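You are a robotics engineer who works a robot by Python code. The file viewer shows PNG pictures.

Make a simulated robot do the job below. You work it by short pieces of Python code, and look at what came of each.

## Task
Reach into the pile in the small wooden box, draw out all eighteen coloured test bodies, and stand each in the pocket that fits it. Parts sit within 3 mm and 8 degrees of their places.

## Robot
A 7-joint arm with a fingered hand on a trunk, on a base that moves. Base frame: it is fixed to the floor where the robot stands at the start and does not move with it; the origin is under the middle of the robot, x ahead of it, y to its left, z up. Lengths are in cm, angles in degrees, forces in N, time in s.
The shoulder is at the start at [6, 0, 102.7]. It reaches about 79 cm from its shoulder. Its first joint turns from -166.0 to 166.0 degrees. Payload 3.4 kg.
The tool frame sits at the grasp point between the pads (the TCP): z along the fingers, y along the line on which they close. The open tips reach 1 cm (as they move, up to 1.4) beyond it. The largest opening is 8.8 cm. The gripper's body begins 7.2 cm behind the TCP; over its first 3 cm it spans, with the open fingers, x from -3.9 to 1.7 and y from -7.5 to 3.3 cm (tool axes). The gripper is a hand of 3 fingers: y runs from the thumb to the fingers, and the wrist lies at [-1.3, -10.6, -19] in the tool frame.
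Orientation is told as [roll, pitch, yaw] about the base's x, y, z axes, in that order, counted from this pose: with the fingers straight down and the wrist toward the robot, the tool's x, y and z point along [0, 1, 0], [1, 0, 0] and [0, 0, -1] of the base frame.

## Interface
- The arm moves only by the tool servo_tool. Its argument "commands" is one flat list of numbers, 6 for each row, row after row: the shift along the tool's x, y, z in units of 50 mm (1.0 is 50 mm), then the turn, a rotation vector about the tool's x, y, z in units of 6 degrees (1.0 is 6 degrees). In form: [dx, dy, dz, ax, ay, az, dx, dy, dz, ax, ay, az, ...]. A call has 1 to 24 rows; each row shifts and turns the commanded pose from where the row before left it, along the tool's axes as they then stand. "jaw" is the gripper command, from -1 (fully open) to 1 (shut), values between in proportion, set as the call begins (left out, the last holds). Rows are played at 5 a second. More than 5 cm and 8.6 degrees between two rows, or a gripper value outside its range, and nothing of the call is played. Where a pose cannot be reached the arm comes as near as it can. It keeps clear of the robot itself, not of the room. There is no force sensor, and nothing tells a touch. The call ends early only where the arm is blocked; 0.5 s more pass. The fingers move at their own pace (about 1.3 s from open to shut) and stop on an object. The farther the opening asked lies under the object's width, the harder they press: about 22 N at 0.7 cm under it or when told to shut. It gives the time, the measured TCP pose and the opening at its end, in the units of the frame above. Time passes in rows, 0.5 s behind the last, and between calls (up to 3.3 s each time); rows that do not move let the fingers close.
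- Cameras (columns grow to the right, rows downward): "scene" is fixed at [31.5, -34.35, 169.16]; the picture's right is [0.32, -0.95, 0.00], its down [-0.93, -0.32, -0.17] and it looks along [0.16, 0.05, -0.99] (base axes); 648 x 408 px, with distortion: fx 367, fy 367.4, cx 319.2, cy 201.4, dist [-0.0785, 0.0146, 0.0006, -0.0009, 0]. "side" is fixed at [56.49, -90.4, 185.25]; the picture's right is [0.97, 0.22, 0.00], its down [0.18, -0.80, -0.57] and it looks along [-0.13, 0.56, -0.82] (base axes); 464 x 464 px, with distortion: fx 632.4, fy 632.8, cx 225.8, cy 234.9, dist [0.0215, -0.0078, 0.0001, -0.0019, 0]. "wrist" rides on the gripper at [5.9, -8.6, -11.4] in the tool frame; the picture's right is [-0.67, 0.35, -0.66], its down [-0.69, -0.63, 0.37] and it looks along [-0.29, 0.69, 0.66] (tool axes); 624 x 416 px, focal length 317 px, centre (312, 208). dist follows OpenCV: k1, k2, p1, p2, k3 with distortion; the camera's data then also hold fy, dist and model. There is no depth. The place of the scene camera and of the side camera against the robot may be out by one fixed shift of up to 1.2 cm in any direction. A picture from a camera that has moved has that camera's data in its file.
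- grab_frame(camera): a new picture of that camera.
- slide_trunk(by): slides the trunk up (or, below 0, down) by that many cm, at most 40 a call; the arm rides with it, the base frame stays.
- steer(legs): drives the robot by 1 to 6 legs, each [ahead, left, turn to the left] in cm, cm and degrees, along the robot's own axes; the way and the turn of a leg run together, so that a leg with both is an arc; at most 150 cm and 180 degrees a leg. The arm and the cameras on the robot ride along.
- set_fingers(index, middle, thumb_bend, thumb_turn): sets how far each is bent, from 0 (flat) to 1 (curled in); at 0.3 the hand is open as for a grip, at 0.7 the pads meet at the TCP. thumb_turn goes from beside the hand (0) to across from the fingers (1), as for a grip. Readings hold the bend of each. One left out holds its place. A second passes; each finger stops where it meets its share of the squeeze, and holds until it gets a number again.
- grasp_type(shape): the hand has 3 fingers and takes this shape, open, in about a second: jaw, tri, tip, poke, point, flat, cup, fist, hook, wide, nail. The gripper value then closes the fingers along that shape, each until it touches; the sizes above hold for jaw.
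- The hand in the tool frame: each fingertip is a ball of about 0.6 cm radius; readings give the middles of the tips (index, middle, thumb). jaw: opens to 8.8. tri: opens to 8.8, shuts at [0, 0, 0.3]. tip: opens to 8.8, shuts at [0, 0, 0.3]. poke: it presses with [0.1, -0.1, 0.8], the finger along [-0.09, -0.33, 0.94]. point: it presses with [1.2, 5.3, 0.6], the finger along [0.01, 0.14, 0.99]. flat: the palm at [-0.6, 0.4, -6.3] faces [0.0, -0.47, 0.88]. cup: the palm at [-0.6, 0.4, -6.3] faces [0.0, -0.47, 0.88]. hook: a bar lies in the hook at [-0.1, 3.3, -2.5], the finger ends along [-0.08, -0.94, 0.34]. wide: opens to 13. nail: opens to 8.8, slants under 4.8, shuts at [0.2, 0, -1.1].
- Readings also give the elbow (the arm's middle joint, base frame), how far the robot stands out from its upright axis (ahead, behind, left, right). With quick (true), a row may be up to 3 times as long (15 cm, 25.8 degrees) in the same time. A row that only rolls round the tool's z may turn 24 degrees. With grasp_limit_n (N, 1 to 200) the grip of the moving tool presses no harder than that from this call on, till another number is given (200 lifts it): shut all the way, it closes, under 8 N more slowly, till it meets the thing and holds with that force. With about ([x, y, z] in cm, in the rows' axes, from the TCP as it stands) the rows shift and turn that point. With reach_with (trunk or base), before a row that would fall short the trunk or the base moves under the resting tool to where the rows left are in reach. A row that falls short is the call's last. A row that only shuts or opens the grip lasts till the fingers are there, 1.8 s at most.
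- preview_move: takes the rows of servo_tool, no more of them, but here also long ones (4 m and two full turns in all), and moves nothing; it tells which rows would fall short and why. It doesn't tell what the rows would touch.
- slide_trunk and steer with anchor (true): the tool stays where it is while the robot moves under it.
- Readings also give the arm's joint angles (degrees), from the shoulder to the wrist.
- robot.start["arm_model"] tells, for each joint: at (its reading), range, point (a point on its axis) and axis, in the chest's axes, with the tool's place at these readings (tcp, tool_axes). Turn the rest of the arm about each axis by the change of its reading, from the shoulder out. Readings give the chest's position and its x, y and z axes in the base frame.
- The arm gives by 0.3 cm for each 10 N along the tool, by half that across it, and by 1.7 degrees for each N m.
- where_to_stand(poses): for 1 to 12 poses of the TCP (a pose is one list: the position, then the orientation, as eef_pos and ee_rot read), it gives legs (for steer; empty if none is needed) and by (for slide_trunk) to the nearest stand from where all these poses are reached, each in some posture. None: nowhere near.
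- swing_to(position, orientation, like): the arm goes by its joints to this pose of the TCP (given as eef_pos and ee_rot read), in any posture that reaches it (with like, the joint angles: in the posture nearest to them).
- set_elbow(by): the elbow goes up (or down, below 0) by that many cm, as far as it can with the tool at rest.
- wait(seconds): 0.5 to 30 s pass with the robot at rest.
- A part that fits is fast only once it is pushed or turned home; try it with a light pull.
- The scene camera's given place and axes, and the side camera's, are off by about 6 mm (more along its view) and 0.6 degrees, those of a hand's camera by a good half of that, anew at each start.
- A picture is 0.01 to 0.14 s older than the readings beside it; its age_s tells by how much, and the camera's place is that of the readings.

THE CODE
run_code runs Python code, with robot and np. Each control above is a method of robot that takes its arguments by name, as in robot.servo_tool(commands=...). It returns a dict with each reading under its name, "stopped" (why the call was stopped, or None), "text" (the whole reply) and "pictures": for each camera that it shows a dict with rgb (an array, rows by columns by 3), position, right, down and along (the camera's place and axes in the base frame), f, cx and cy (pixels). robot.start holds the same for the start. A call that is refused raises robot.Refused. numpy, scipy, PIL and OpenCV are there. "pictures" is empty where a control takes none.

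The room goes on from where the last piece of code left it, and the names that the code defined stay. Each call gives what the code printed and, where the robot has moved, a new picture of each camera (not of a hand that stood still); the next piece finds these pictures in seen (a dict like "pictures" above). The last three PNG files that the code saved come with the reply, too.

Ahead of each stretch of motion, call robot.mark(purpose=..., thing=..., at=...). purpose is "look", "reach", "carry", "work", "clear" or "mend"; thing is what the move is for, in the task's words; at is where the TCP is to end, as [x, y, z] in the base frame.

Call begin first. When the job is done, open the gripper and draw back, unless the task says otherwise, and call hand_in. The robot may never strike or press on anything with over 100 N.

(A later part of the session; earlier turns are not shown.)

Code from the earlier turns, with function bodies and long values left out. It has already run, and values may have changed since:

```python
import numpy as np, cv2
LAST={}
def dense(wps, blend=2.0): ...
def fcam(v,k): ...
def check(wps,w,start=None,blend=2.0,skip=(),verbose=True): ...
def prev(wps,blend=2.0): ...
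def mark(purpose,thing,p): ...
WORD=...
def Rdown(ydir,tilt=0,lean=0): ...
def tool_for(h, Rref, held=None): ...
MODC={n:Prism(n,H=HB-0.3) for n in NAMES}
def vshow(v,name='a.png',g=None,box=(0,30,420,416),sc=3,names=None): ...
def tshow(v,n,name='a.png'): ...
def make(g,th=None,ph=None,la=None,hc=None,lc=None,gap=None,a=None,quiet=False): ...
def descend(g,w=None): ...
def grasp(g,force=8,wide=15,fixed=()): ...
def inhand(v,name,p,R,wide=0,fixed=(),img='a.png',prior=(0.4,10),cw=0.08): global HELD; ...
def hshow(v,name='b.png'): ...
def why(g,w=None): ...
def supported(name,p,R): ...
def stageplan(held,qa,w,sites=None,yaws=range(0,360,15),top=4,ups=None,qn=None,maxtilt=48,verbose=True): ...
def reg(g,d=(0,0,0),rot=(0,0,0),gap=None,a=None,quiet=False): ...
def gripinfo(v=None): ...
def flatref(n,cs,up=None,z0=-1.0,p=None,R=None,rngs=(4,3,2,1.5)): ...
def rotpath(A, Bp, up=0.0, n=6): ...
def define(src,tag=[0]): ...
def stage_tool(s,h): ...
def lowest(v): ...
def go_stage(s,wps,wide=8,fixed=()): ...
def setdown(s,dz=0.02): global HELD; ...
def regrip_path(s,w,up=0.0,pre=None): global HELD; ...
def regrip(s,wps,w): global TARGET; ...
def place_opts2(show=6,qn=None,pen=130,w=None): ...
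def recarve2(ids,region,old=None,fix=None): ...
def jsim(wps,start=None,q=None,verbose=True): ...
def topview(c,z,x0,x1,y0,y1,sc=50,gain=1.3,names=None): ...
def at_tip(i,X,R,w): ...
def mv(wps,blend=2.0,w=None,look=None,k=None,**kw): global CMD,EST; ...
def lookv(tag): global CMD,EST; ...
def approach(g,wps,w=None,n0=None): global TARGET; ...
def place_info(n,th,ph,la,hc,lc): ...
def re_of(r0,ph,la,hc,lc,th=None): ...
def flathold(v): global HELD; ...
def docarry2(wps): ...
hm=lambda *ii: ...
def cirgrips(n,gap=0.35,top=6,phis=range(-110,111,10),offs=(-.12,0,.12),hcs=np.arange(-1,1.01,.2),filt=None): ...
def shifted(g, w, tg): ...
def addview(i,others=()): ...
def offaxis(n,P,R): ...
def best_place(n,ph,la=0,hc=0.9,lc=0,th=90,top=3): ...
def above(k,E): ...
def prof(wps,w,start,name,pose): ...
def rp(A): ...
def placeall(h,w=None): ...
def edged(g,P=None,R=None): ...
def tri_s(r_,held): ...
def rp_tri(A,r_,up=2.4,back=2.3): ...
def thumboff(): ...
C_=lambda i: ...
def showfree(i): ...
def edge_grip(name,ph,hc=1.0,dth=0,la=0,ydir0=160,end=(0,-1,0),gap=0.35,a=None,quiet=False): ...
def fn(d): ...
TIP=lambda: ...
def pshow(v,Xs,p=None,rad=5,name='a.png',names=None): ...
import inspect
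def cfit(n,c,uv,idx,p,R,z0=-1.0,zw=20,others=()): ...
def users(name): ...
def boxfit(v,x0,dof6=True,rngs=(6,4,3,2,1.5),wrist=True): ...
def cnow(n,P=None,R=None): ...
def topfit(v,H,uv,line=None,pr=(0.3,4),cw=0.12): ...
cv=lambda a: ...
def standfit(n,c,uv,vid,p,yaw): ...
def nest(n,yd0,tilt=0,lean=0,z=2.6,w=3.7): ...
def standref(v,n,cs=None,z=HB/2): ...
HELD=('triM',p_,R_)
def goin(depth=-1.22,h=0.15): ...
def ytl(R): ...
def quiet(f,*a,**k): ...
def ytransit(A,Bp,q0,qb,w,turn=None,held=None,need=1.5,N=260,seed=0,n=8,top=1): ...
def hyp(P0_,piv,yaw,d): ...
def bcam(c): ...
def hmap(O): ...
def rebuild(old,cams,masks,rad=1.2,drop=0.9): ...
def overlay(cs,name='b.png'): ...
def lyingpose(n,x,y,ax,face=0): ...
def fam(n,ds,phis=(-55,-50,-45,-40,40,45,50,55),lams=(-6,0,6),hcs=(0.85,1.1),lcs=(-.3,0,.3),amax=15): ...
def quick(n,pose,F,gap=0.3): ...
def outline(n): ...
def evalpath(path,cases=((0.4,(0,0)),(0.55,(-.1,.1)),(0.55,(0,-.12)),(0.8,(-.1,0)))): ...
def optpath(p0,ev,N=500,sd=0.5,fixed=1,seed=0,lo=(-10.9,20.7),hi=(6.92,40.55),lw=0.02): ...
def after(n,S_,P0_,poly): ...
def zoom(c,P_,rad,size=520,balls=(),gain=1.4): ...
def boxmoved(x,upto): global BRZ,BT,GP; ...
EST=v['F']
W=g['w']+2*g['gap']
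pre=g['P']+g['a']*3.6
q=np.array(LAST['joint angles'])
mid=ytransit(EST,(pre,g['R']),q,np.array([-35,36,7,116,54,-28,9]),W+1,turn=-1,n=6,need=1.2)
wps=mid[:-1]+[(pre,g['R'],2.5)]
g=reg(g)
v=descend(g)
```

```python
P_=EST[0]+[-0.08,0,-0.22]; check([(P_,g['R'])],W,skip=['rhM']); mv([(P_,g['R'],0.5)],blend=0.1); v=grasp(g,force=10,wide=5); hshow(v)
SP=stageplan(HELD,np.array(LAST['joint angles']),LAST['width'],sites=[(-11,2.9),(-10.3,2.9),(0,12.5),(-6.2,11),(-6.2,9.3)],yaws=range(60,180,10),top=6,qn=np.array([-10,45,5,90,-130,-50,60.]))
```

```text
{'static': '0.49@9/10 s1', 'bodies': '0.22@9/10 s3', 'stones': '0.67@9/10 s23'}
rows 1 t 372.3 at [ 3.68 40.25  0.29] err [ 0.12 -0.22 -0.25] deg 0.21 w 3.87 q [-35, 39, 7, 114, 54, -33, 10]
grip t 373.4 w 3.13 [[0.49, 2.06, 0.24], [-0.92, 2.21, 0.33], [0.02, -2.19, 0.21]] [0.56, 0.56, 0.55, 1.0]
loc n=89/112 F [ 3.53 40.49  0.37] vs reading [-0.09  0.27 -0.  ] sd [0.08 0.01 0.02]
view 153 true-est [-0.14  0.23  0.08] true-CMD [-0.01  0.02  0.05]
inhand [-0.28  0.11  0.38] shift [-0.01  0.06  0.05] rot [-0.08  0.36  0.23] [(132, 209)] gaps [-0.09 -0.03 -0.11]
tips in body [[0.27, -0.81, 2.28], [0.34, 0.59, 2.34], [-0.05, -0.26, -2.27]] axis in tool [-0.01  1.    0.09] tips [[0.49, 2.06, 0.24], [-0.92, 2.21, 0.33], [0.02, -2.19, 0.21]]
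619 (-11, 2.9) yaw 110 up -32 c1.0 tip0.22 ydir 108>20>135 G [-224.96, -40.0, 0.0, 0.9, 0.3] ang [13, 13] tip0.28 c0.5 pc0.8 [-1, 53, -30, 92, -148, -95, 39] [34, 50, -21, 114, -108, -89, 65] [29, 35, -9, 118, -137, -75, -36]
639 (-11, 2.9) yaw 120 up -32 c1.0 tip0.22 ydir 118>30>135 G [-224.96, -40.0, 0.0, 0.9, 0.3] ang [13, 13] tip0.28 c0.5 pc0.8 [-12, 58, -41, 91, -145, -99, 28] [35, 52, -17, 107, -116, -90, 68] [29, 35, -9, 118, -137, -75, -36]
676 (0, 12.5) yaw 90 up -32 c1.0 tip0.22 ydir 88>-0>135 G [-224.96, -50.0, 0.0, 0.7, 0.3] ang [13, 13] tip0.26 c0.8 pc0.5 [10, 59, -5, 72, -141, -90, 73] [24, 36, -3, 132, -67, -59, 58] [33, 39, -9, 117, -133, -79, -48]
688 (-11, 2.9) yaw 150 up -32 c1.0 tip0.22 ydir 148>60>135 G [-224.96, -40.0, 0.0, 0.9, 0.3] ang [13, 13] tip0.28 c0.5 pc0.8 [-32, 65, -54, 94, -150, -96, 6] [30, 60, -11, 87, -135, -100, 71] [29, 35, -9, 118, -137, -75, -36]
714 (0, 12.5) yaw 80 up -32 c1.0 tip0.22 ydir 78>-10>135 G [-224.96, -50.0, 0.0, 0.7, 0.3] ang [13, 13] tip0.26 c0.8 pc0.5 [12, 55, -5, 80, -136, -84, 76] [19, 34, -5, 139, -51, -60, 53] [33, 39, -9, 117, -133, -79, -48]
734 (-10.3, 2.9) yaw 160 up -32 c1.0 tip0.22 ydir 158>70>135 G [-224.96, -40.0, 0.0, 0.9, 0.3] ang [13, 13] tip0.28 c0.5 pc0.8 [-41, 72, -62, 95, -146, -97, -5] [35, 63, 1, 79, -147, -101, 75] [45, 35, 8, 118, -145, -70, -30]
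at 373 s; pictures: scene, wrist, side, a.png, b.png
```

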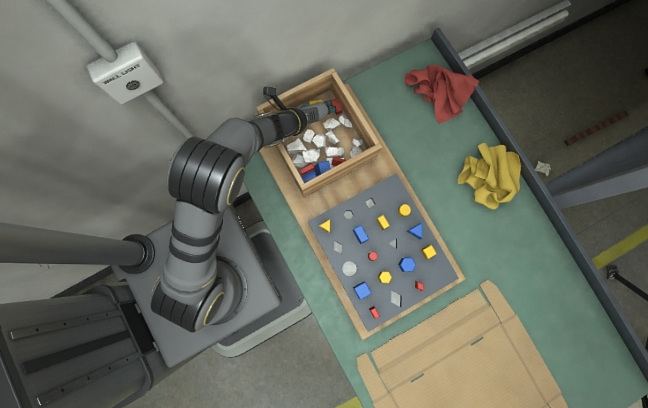

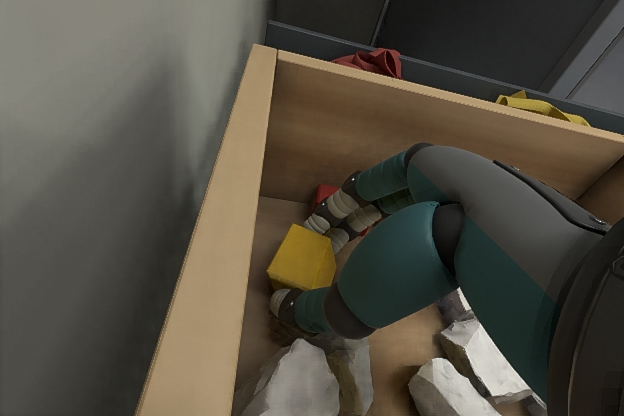

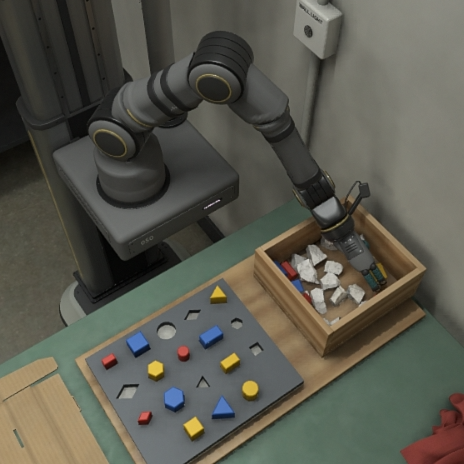

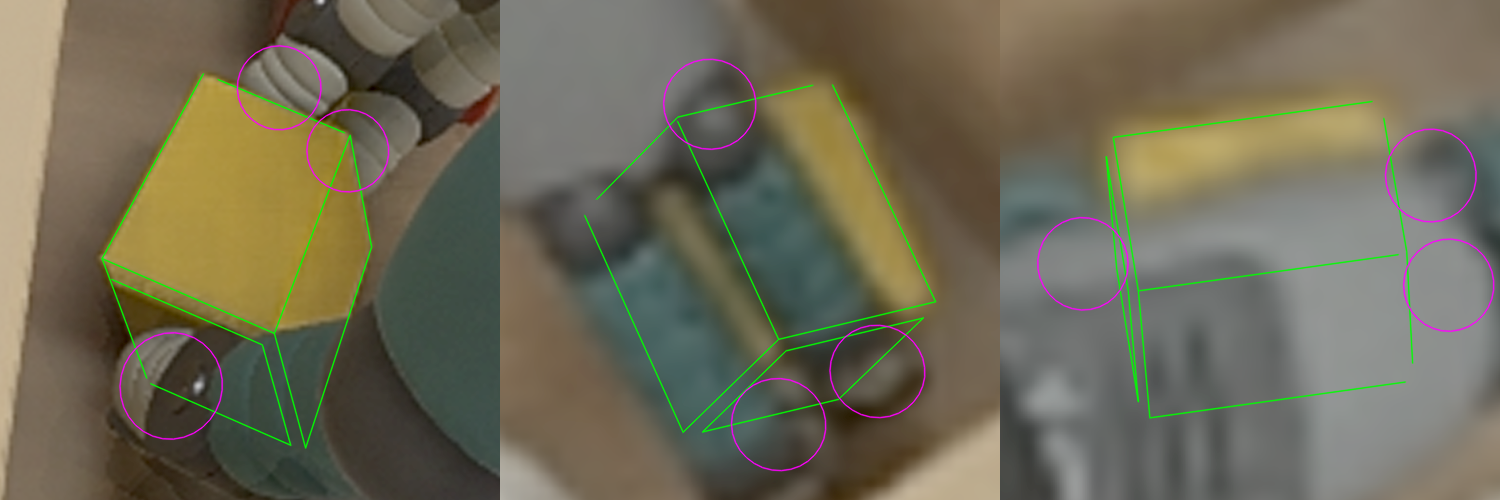

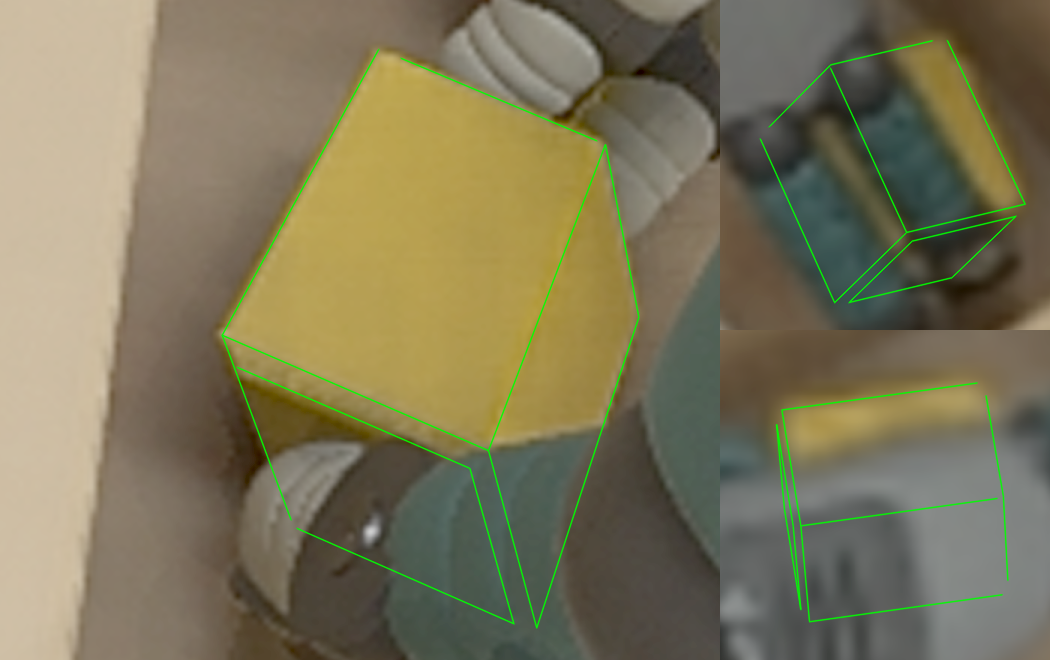

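```python
s=SP[0]; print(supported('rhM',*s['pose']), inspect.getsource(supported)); print((MODC['rhM'].V@s['pose'][1].T+s['pose'][0]).round(2).tolist())
def ystage(s,a,turn=None,h=0.6,lift=4.0,n=10,need=1.6):
    q=np.array(LAST['joint angles']); Ph,Rh=stage_tool(s,h); a=np.array(a)/np.linalg.norm(a); p2=EST[0]+a*lift
    mid=ytransit((p2,EST[1]),(Ph+[0,0,2.5],Rh),q,s['q'],LAST['width'],turn=turn,held=HELD,n=n,need=need); wps=[(EST[0]+a*1.2,EST[1],1.5),(p2,EST[1],3.0)]+mid+[(Ph,Rh,2.0)]
    check(wps,LAST['width']); Q=jsim(wps)[1]; prev(wps); return wps,Q[-1]
wps,qe=ystage(s,[-0.1,-0.3,1],turn=1)
W=LAST['width']+0.9; r_=s['re']; print(r_['w'],ytl(r_['R']),ytl(s['R']))
for up in (0,0.5,1.0,2.0): w2,c=regrip_path(s,W,up)
```

```text
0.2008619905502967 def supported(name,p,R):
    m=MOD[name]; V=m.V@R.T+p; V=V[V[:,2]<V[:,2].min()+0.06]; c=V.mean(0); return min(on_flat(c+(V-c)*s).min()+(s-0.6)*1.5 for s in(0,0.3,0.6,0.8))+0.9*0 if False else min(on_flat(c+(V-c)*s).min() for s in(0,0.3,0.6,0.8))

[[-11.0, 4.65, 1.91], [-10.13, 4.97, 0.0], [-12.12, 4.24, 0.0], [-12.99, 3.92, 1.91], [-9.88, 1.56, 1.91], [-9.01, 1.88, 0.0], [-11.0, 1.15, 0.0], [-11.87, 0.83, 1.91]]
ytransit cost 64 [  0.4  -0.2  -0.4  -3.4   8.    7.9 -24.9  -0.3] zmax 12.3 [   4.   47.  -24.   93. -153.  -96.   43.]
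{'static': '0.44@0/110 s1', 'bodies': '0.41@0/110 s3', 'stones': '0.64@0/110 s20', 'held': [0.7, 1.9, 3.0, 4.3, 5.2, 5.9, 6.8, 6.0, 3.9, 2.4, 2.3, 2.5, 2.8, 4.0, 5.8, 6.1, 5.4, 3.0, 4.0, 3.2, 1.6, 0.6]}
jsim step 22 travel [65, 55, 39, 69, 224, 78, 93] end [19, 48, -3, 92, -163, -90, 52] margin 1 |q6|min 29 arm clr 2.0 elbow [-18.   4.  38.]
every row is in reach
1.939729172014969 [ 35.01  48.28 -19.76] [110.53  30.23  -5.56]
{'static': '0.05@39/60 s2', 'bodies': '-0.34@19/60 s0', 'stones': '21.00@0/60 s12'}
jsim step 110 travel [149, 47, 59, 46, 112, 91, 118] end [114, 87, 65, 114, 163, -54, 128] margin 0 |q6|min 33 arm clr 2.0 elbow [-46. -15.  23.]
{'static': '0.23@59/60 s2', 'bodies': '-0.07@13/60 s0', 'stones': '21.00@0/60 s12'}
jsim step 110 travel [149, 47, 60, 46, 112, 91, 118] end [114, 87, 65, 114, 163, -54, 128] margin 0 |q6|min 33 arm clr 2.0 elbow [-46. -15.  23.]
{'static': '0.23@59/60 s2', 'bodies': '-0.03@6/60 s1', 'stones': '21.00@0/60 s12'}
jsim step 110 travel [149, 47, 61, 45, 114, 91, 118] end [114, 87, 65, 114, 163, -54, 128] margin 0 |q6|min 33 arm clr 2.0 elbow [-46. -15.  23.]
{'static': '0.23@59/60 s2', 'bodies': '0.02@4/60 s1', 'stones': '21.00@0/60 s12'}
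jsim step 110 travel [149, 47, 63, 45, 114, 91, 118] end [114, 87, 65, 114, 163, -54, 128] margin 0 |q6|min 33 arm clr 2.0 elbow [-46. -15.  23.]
at 373 s; pictures: scene, wrist, side
```

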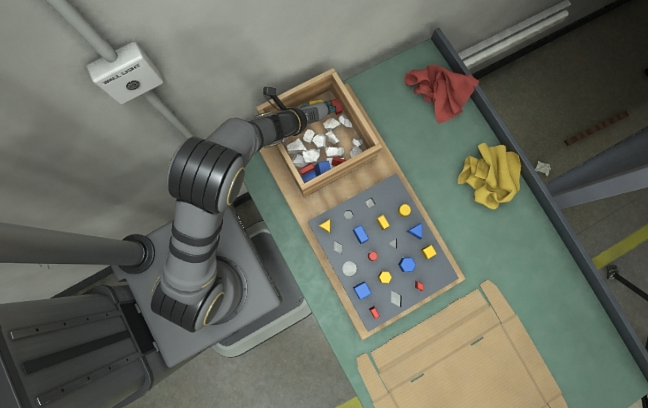

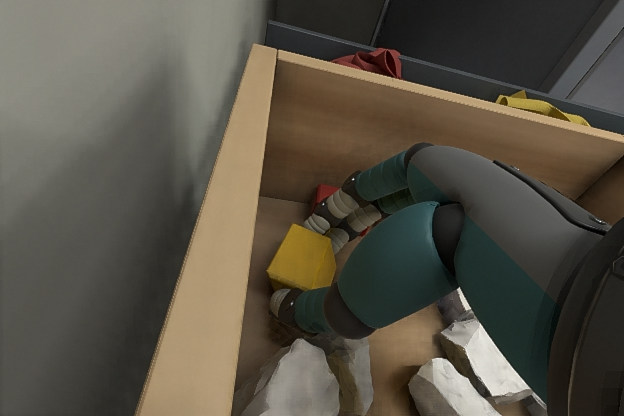

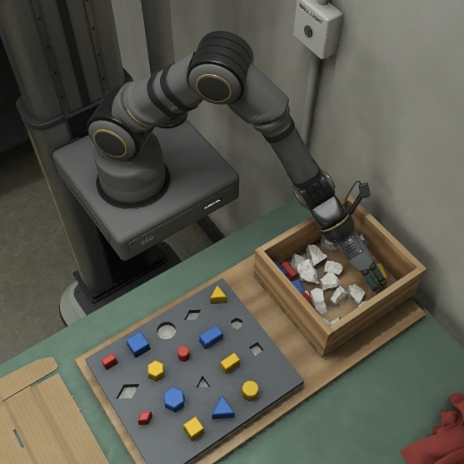

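```python
s=SP[2]; r_=s['re']; print(s['site'],supported('rhM',*s['pose']),ytl(r_['R']),ytl(s['R'])); print((MODC['rhM'].V@s['pose'][1].T+s['pose'][0]).round(2).tolist())
define(inspect.getsource(regrip_path).replace("pre=None):","pre=None,q=None):").replace("jsim(wps,A)","jsim(wps,A,q)"))
wps,qe=ystage(s,[-0.1,-0.3,1],turn=1)
W=4.2
for up,back in ((2.0,2.0),(2.4,2.3)): w2,c=regrip_path(s,W,pre=lambda A:rp_tri(A,r_,up,back),q=qe); print(len(dense([(s['P'],s['R'])]+w2,0.5)[0]))
W=5.4
for up in (0.5,1.0,1.5): w2,c=regrip_path(s,W,up,q=qe); print(len(dense([(s['P'],s['R'])]+w2,0.5)[0]))
```

```text
(0, 12.5) 0.8035846159734568 [-0.  0.  0.] [90.53 30.23 -5.56]
[[0.6, 14.14, 1.91], [1.52, 14.14, 0.0], [-0.6, 14.14, 0.0], [-1.52, 14.14, 1.91], [0.6, 10.86, 1.91], [1.52, 10.86, 0.0], [-0.6, 10.86, 0.0], [-1.52, 10.86, 1.91]]
ytransit cost 50 [  0.9   0.1  -1.3  -0.    9.9  -4.3 -20.1   1.3] zmax 14.0 [   8.   54.   -8.   74. -139.  -93.   74.]
{'static': '0.44@0/100 s1', 'bodies': '0.41@0/100 s3', 'stones': '0.64@0/100 s20', 'held': [0.7, 1.9, 2.2, 2.6, 3.4, 3.8, 4.3, 5.0, 5.5, 5.7, 5.3, 3.9, 4.0, 4.7, 4.5, 3.5, 3.8, 3.9, 1.6, 0.6]}
jsim step 20 travel [48, 48, 18, 77, 203, 65, 94] end [11, 58, -4, 73, -142, -90, 74] margin 15 |q6|min 31 arm clr 2.0 elbow [-15.   6.  34.]
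every row is in reach
{'static': '0.10@79/80 s2', 'bodies': '0.15@0/80 s0', 'stones': '7.60@0/80 s1'}
jsim step 9 travel [19, 32, 8, 64, 74, 35, 24] end [27, 36, 0, 132, -67, -58, 57] margin 12 |q6|min 56 arm clr 2.0 elbow [-22.   3.  42.]
17
{'static': '0.10@84/85 s2', 'bodies': '0.15@0/85 s0', 'stones': '7.61@0/85 s1'}
jsim step 10 travel [19, 33, 8, 65, 74, 35, 25] end [27, 36, 0, 132, -67, -58, 57] margin 12 |q6|min 56 arm clr 2.0 elbow [-22.   3.  42.]
18
{'static': '0.00@59/60 s2', 'bodies': '0.46@31/60 s23', 'stones': '6.92@0/60 s1'}
jsim step 10 travel [19, 21, 8, 60, 74, 33, 21] end [29, 36, 2, 132, -68, -57, 56] margin 15 |q6|min 57 arm clr 2.0 elbow [-22.   2.  42.]
13
{'static': '0.00@59/60 s2', 'bodies': '0.63@24/60 s19', 'stones': '6.94@0/60 s1'}
jsim step 10 travel [17, 22, 7, 60, 74, 32, 22] end [27, 36, 0, 132, -67, -58, 57] margin 15 |q6|min 58 arm clr 2.0 elbow [-22.   3.  42.]
13
{'static': '0.00@59/60 s2', 'bodies': '0.68@25/60 s2', 'stones': '6.95@0/60 s1'}
jsim step 10 travel [17, 22, 7, 60, 74, 32, 22] end [27, 36, 0, 132, -67, -58, 57] margin 15 |q6|min 58 arm clr 2.0 elbow [-22.   3.  42.]
13
at 373 s; pictures: scene, wrist, side
```

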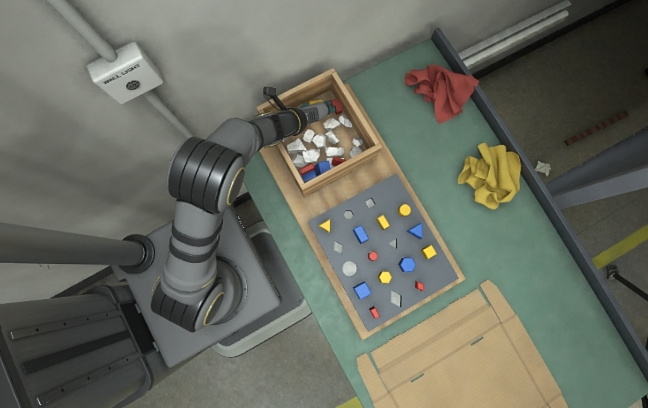

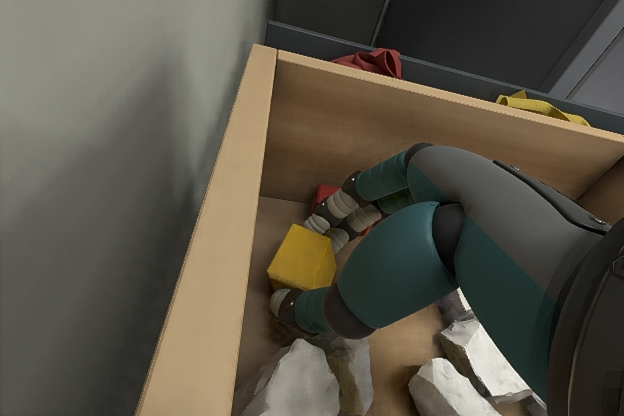

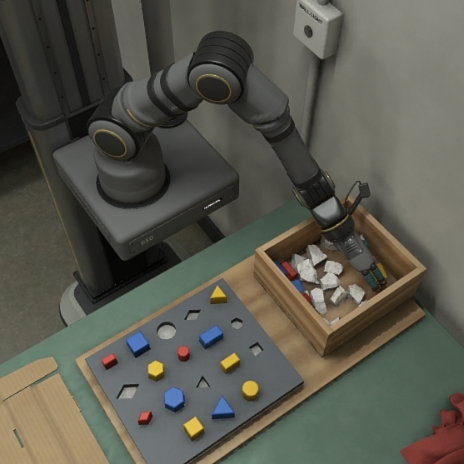

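```python
v=go_stage(s,wps,wide=0,fixed=('side',)); hshow(v)
```

```text
rows 20 t 378.1 at [ 0.29 12.35  2.16] err [0.34 0.   0.14] deg 0.22 w 3.07 q [10, 58, -5, 71, -141, -91, 74]
loc n=336/359 F [ 0.2  12.23  2.13] vs reading [-0.05 -0.05 -0.07] sd [0.01 0.01 0.01]
view 154 true-est [-0.09 -0.12 -0.03] true-CMD [ 0.26 -0.11  0.13]
inhand [-0.23  0.09  0.32] shift [ 0.05 -0.02 -0.06] rot [-0.58  0.89 -2.5 ] [(129, 209), (33, 205)] gaps [-0.03 -0.09 -0.11]
tips in body [[0.19, -0.65, 2.34], [0.27, 0.74, 2.29], [-0.1, -0.31, -2.26]] axis in tool [0.04 1.   0.08] tips [[0.58, 2.11, 0.27], [-0.95, 2.11, 0.35], [-0.13, -2.22, 0.23]]
body at [ 0.24 12.36  1.75] lowest 0.72 up [ 0.84 -0.54  0.03]
at 378 s; pictures: scene, wrist, side, a.png, b.png
```

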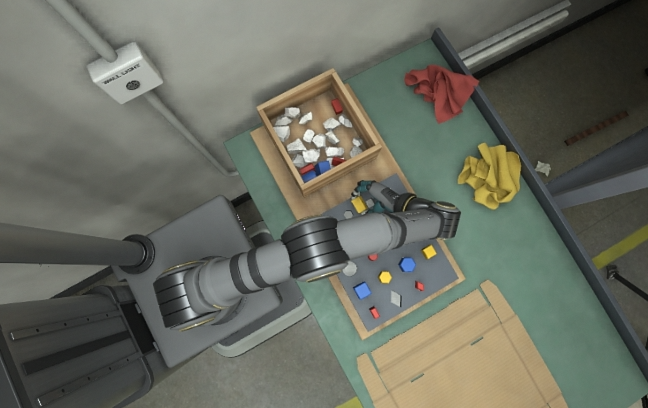

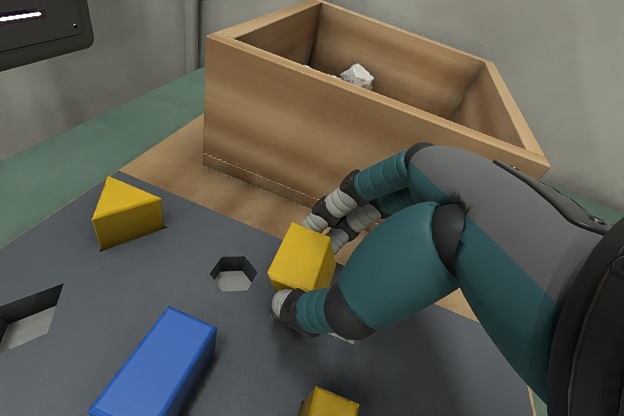

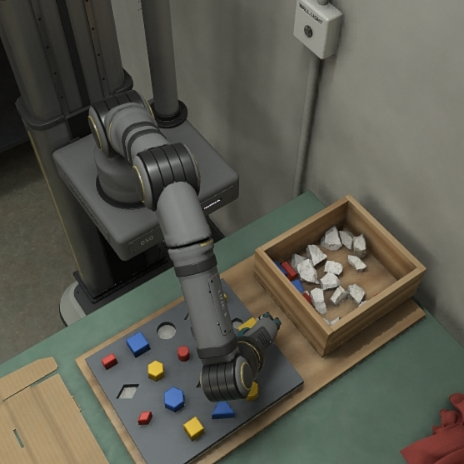

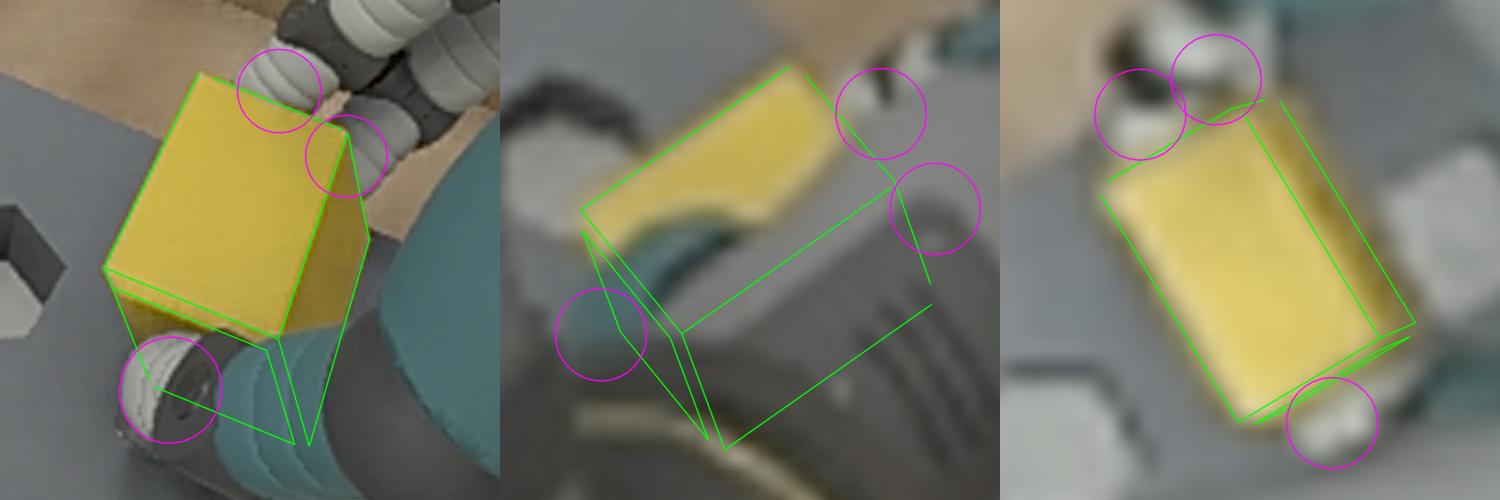

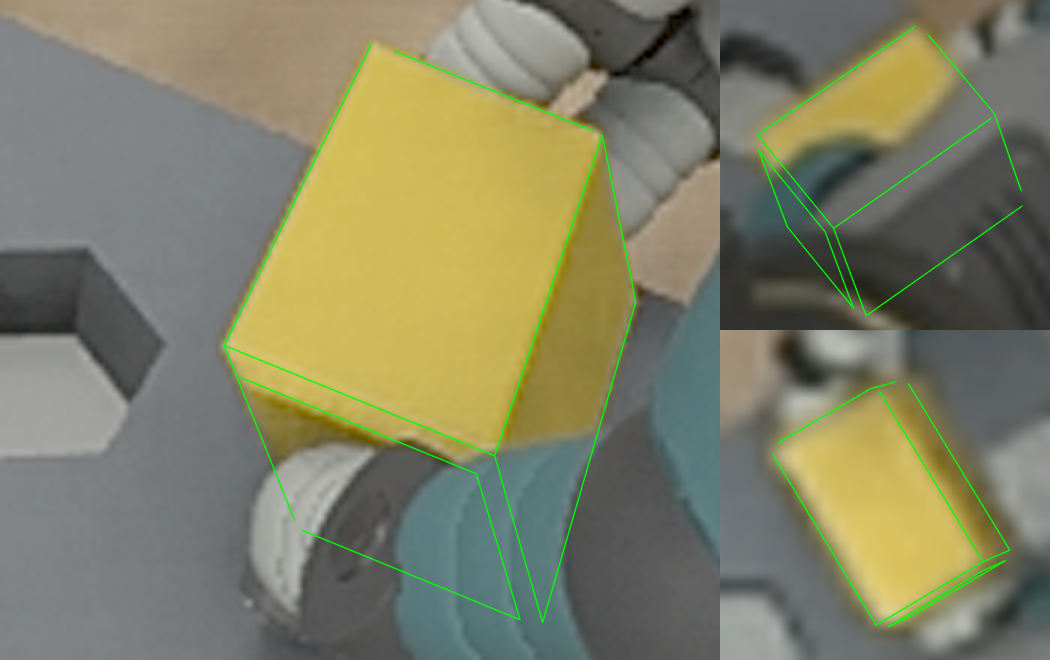

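```python
define('''def ytl(R):
    e=Rot.from_matrix(Rdown(0,0,0).T@R).as_euler('ZYX',degrees=True); return e*[-1,1,1]
''')
print(ytl(Rdown(33,12,-7)),ytl(r_['R']))
W=5.0; w2,c=regrip_path(s,W,pre=lambda A:rotpath(A,(r_['P']+[0,0,0.35],r_['R']),0.9))
assert c>0.15
setdown(s); v,g=regrip(s,w2,W)
```

```text
[33. 12. -7.] [ 10.69  38.78 -16.77]
{'static': '0.39@59/60 s2', 'bodies': '0.46@25/60 s2', 'stones': '6.95@0/60 s1'}
jsim step 9 travel [15, 23, 8, 62, 74, 32, 20] end [24, 35, -2, 133, -67, -59, 58] margin 14 |q6|min 59 arm clr 2.0 elbow [-22.   3.  43.]
{'static': '0.22@14/15 s1', 'bodies': '1.82@13/15 s23', 'stones': '7.81@14/15 s3', 'held': [0.6, 0.2, 0.0]}
rows 3 t 379.2 at [-0.05 12.52  1.38] err [-0.    0.13  0.02] deg 0.43 w 3.11 q [9, 57, -6, 75, -140, -87, 74]
rows 12 t 383.6 at [-0.07 11.63  1.8 ] err [ 0.1  -0.06 -0.07] deg 0.39 w 4.81 q [28, 36, 1, 132, -68, -57, 58]
loc n=144/171 F [-0.26 11.74  1.85] vs reading [-0.06  0.1   0.01] sd [0.02 0.01 0.02]
view 155 true-est [-0.09  0.05 -0.02] true-CMD [-0.01  0.02  0.02]
rhM [ 0.07 12.39  0.95] moved [ 0.07 -0.11  0.  ] axis [ 0.02  1.   -0.  ] [(120, 207), (72, 205), (89, 205)]
G [-224.96  -50.      0.      0.7     0.3 ] w1.93 ang [13. 13. 13.] axial [0.23 1.33 0.59] margin +x-x+z-z [0.6 0.7 0.8 0.5] clr [ 0.22  1.09 10.67] dz0.00 tips z [1.97 1.12 0.94]
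off plan [ 0.35 -0.07 -0.17] 1.2 deg
tips [[0.55, 3.14, 0.27], [-0.85, 3.15, 0.27], [0.03, -3.23, 0.16]]
at 384 s; pictures: scene, wrist, side, a.png
```

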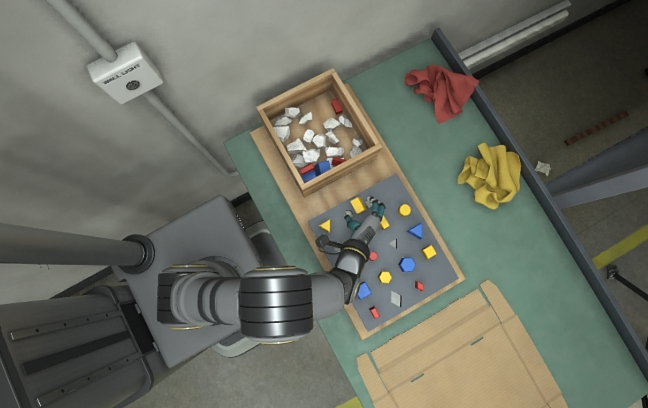

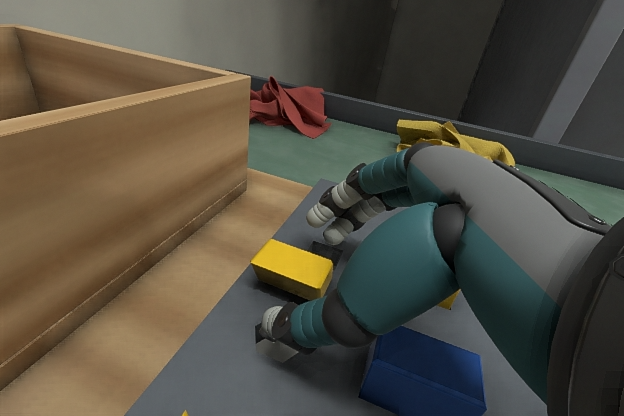

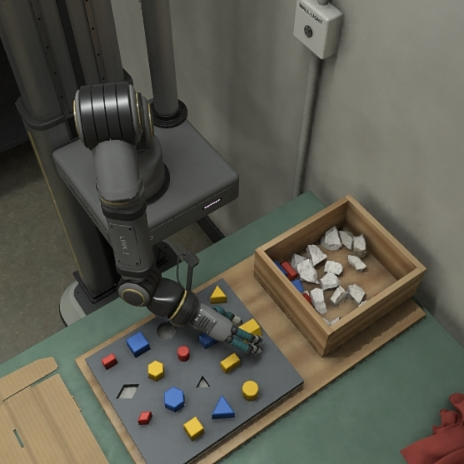

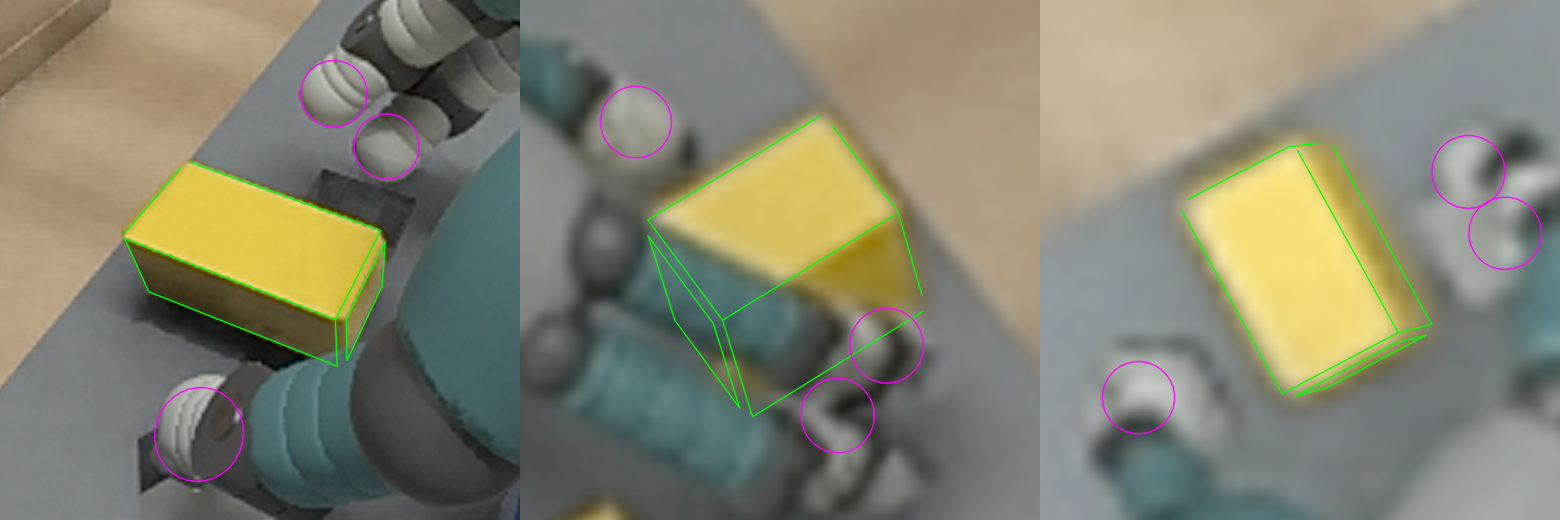

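```python
g=make(g,hc=0.77); why(g); placeall(g)
v=mv([(g['P'],g['R'],0.5)],blend=0.1,w=2.8,look='at rhM'); print('off plan',g['R'].T@(EST[0]-g['P'])); cnow('rhM'); tshow(v,'rhM')
```

```text
G [-224.96  -50.      0.      0.77    0.3 ] w1.93 ang [13. 13. 13.] axial [0.3  1.4  0.66] margin +x-x+z-z [0.6 0.6 0.8 0.5] clr [ 0.22  1.05 10.74] dz0.00 tips z [1.97 1.12 0.94]
   static 0.22 back 0.0 sphere 2 [-2.05 11.77  0.84];   bodies 1.05 back 0.0 sphere 21 [-3.89  8.95  3.87];   self -0.02 back 1.2 sphere 2 [-2.05 11.77  2.04];   stones 10.74 back 0.0 sphere 2 [-2.05 11.77  0.84]; a [0. 0. 1.]
   k 0 ydir 135 tips 0.24 links 0.59 far 3.07 bodies 1.86@70 [([40, 39, -1, 117, 43, 77, 135], 1), ([40, 39, -1, 117, -137, -77, -45], 1)]
   k 1 ydir -45 tips 0.24 links 0.59 far -1.61 bodies -0.37@4 [([-24, 38, -3, 119, -56, 69, 93], 2), ([-24, 38, -3, 119, 124, -69, -87], 2)]
rows 1 t 384.5 at [ 0.06 11.53  1.5 ] err [ 0.18  0.02 -0.02] deg 0.45 w 3.06 q [28, 36, 1, 132, -67, -57, 56]
loc n=131/161 F [-0.11 11.47  1.46] vs reading [-0.1   0.01 -0.05] sd [0.02 0.02 0.02]
view 156 true-est [ 0.   -0.04 -0.05] true-CMD [-0.   -0.03 -0.04]
off plan [-0.07 -0.01  0.01]
w 1.93 ang [13. 13. 13.] contacts [[1.31, 12.03, 1.9], [1.69, 10.93, 1.08], [-1.61, 11.71, 0.88]]
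tips [[0.46, 2.01, 0.34], [-0.88, 1.99, 0.32], [0.03, -2.35, 0.34]]
at 384 s; pictures: scene, wrist, side, a.png
```

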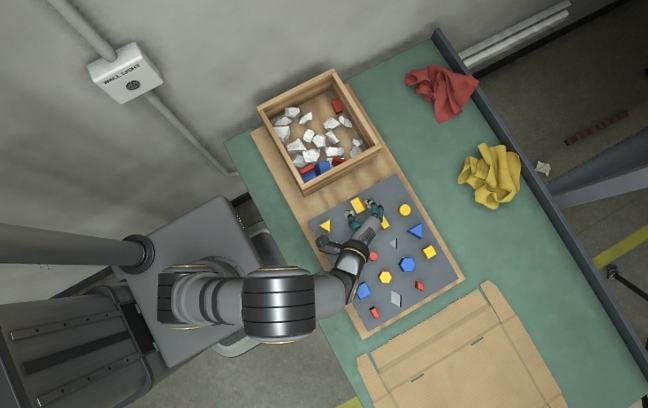

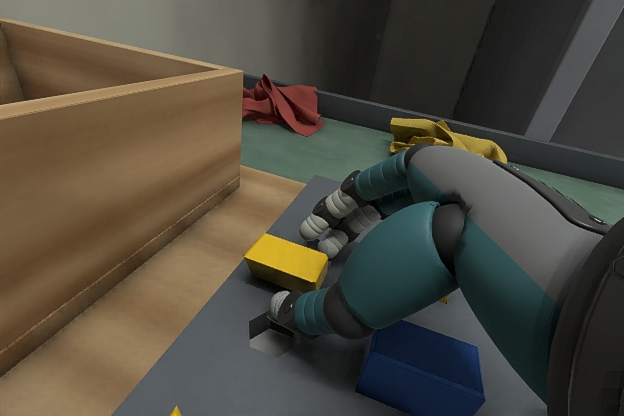

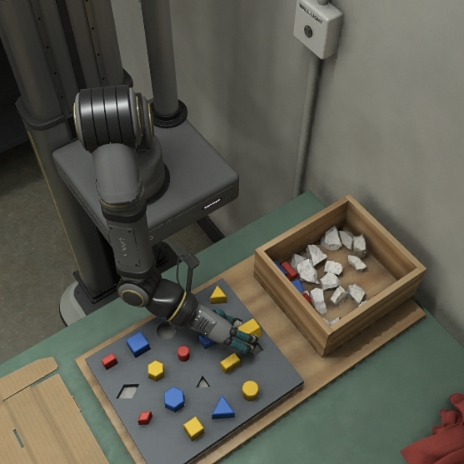

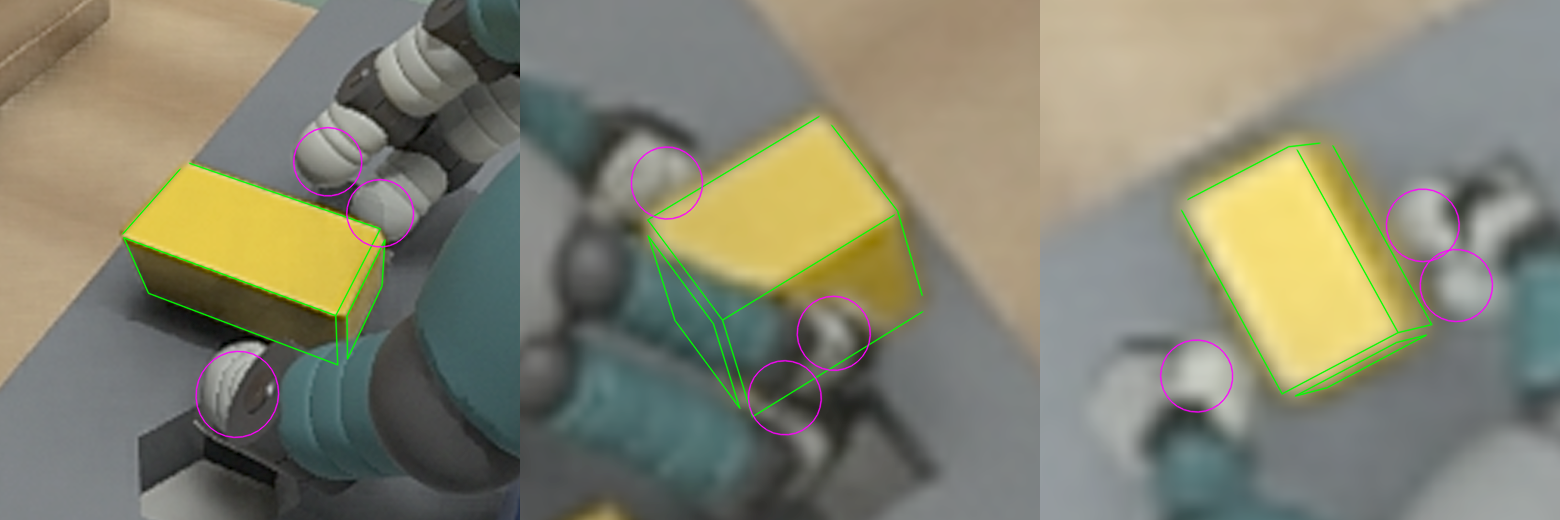

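```python
v=grasp(g,force=10,wide=12,fixed=('side','scene')); O=place_opts2(w=LAST['width']+1.2)
def ycarry(o,turn=None,h=1.3,lift=2.5,a=(0,0,1),above=1.8,need=1.4,n=8):
    q=np.array(LAST['joint angles']); Ph,Rh=tool_for(h,o['R']); a=np.array(a)/np.linalg.norm(a); p1=EST[0]+a*lift
    mid=ytransit((p1,EST[1]),(Ph+[0,0,above],Rh),q,o['q'],LAST['width'],turn=turn,held=HELD,n=n,need=need); wps=[(EST[0]+a*1.0,EST[1],1.5),(p1,EST[1],2.5)]+mid+[(Ph,Rh,2.0)]
    check(wps,LAST['width']); jsim(wps); prev(wps); print('rows',len(dense([EST]+wps)[0])-1); return wps
wps=ycarry(O[0])
```

```text
grip t 386.2 w 1.44 [[0.45, 0.71, 0.29], [-0.95, 0.73, 0.34], [-0.03, -2.07, 0.2]] [0.7, 0.69, 0.56, 1.0]
loc n=127/164 F [-0.08 11.48  1.42] vs reading [-0.04  0.02 -0.11] sd [0.02 0.02 0.02]
view 157 true-est [ 0.04  0.01 -0.04] true-CMD [ 0.03 -0.01 -0.08]
inhand [ 0.56 -0.44  1.  ] shift [ 0.17 -0.47  0.05] rot [-1.48 -1.07  4.54] [(125, 207), (47, 205), (78, 205)] gaps [ 0.04 -0.04 -0.1 ]
tips in body [[-1.44, 0.67, 0.39], [-0.89, 1.39, 1.45], [0.95, -1.19, 1.06]] axis in tool [-0.75 -0.08 -0.66] tips [[0.45, 0.71, 0.29], [-0.95, 0.73, 0.34], [-0.03, -2.07, 0.2]]
k 0 cost 177 clr 0.87 (far 3.8 bodies 2.0) ydir 137 tilt 49 turn 145 [37, 35, -2, 121, -137, -73, -47]
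depth -1.22
ytransit cost 33 [  0.    0.    0.4   0.6   1.7 -13.2 -12.8   0.5] zmax 7.0 [  52.   27.   13.  122. -143.  -74.  -38.]
{'static': '0.42@0/115 s2', 'bodies': '1.07@0/115 s21', 'stones': '10.83@0/115 s2', 'held': [0.6, 2.3, 2.3, 2.2, 2.1, 2.0, 2.0, 2.1, 2.3, 2.2, 2.1, 2.2, 1.9, 1.9, 2.0, 2.2, 2.5, 2.8, 2.6, 2.3, 2.2, 2.2, 1.3]}
jsim step 7 travel [31, 23, 22, 14, 75, 22, 106] end [43, 30, 4, 122, -140, -74, -42] margin 13 |q6|min 56 arm clr 2.0 elbow [-27.   0.  44.]
every row is in reach
rows 23
at 386 s; pictures: scene, wrist, side, a.png
```

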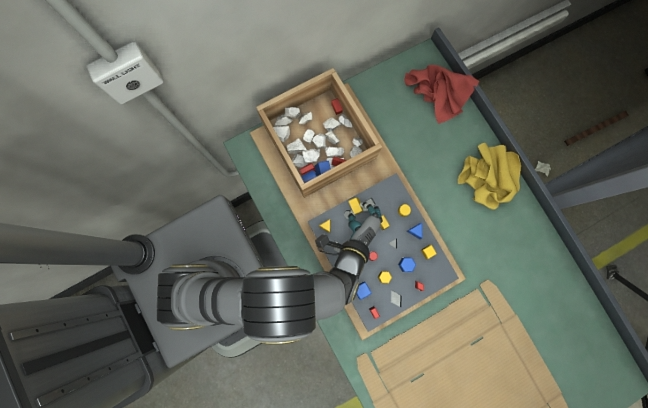

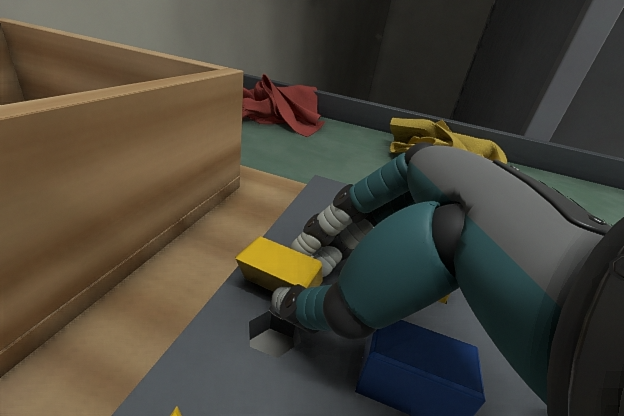

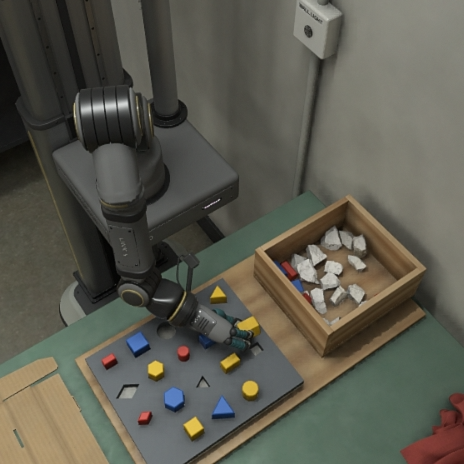

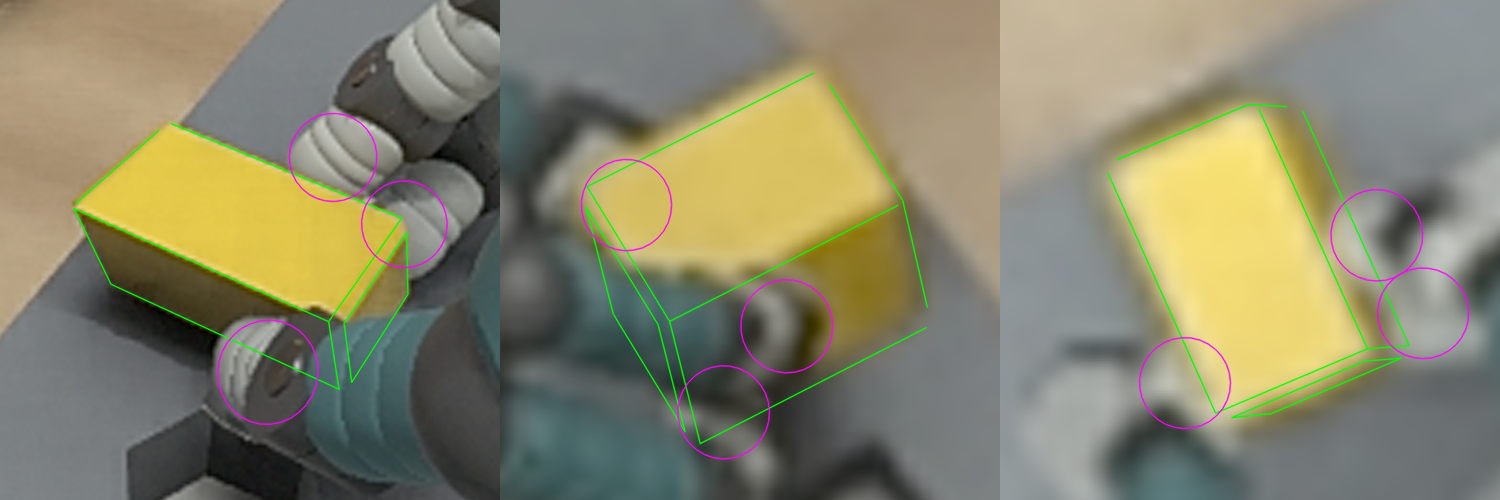

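```python
mark('carry',WORD['rhM'],O[0]['P']); v=mv([(EST[0]+[0,0,1.5],EST[1],1.2)],blend=0.5,look='lifted rhM'); inhand(v,*HELD,wide=10,cw=0.2,fixed=('side','scene')); gripinfo(); lowest(v)
```

```text
rows 2 t 387.4 at [-0.02 11.47  3.03] err [ 0.05 -0.02  0.11] deg 0.08 w 1.19 q [28, 33, 1, 134, -68, -56, 59]
loc n=153/189 F [-0.15 11.41  3.  ] vs reading [-0.06 -0.03 -0.08] sd [0.02 0.02 0.02]
view 158 true-est [-0.08 -0.07  0.09] true-CMD [-0.05 -0.09  0.01]
inhand [ 0.56 -0.46  1.02] shift [-0.   -0.01  0.02] rot [2.27 1.76 1.13] [(124, 207), (76, 205), (89, 205)] gaps [-0.   -0.   -0.09]
tips in body [[-1.46, 0.56, 0.4], [-0.99, 1.31, 1.49], [0.97, -1.17, 1.05]] axis in tool [-0.77 -0.07 -0.64] tips [[0.47, 0.62, 0.28], [-0.93, 0.77, 0.33], [-0.03, -2.07, 0.2]]
body at [-0.49 12.5   2.48] lowest 1.38 up [-0.8  -0.59 -0.02]
at 387 s; pictures: scene, wrist, side, a.png
```

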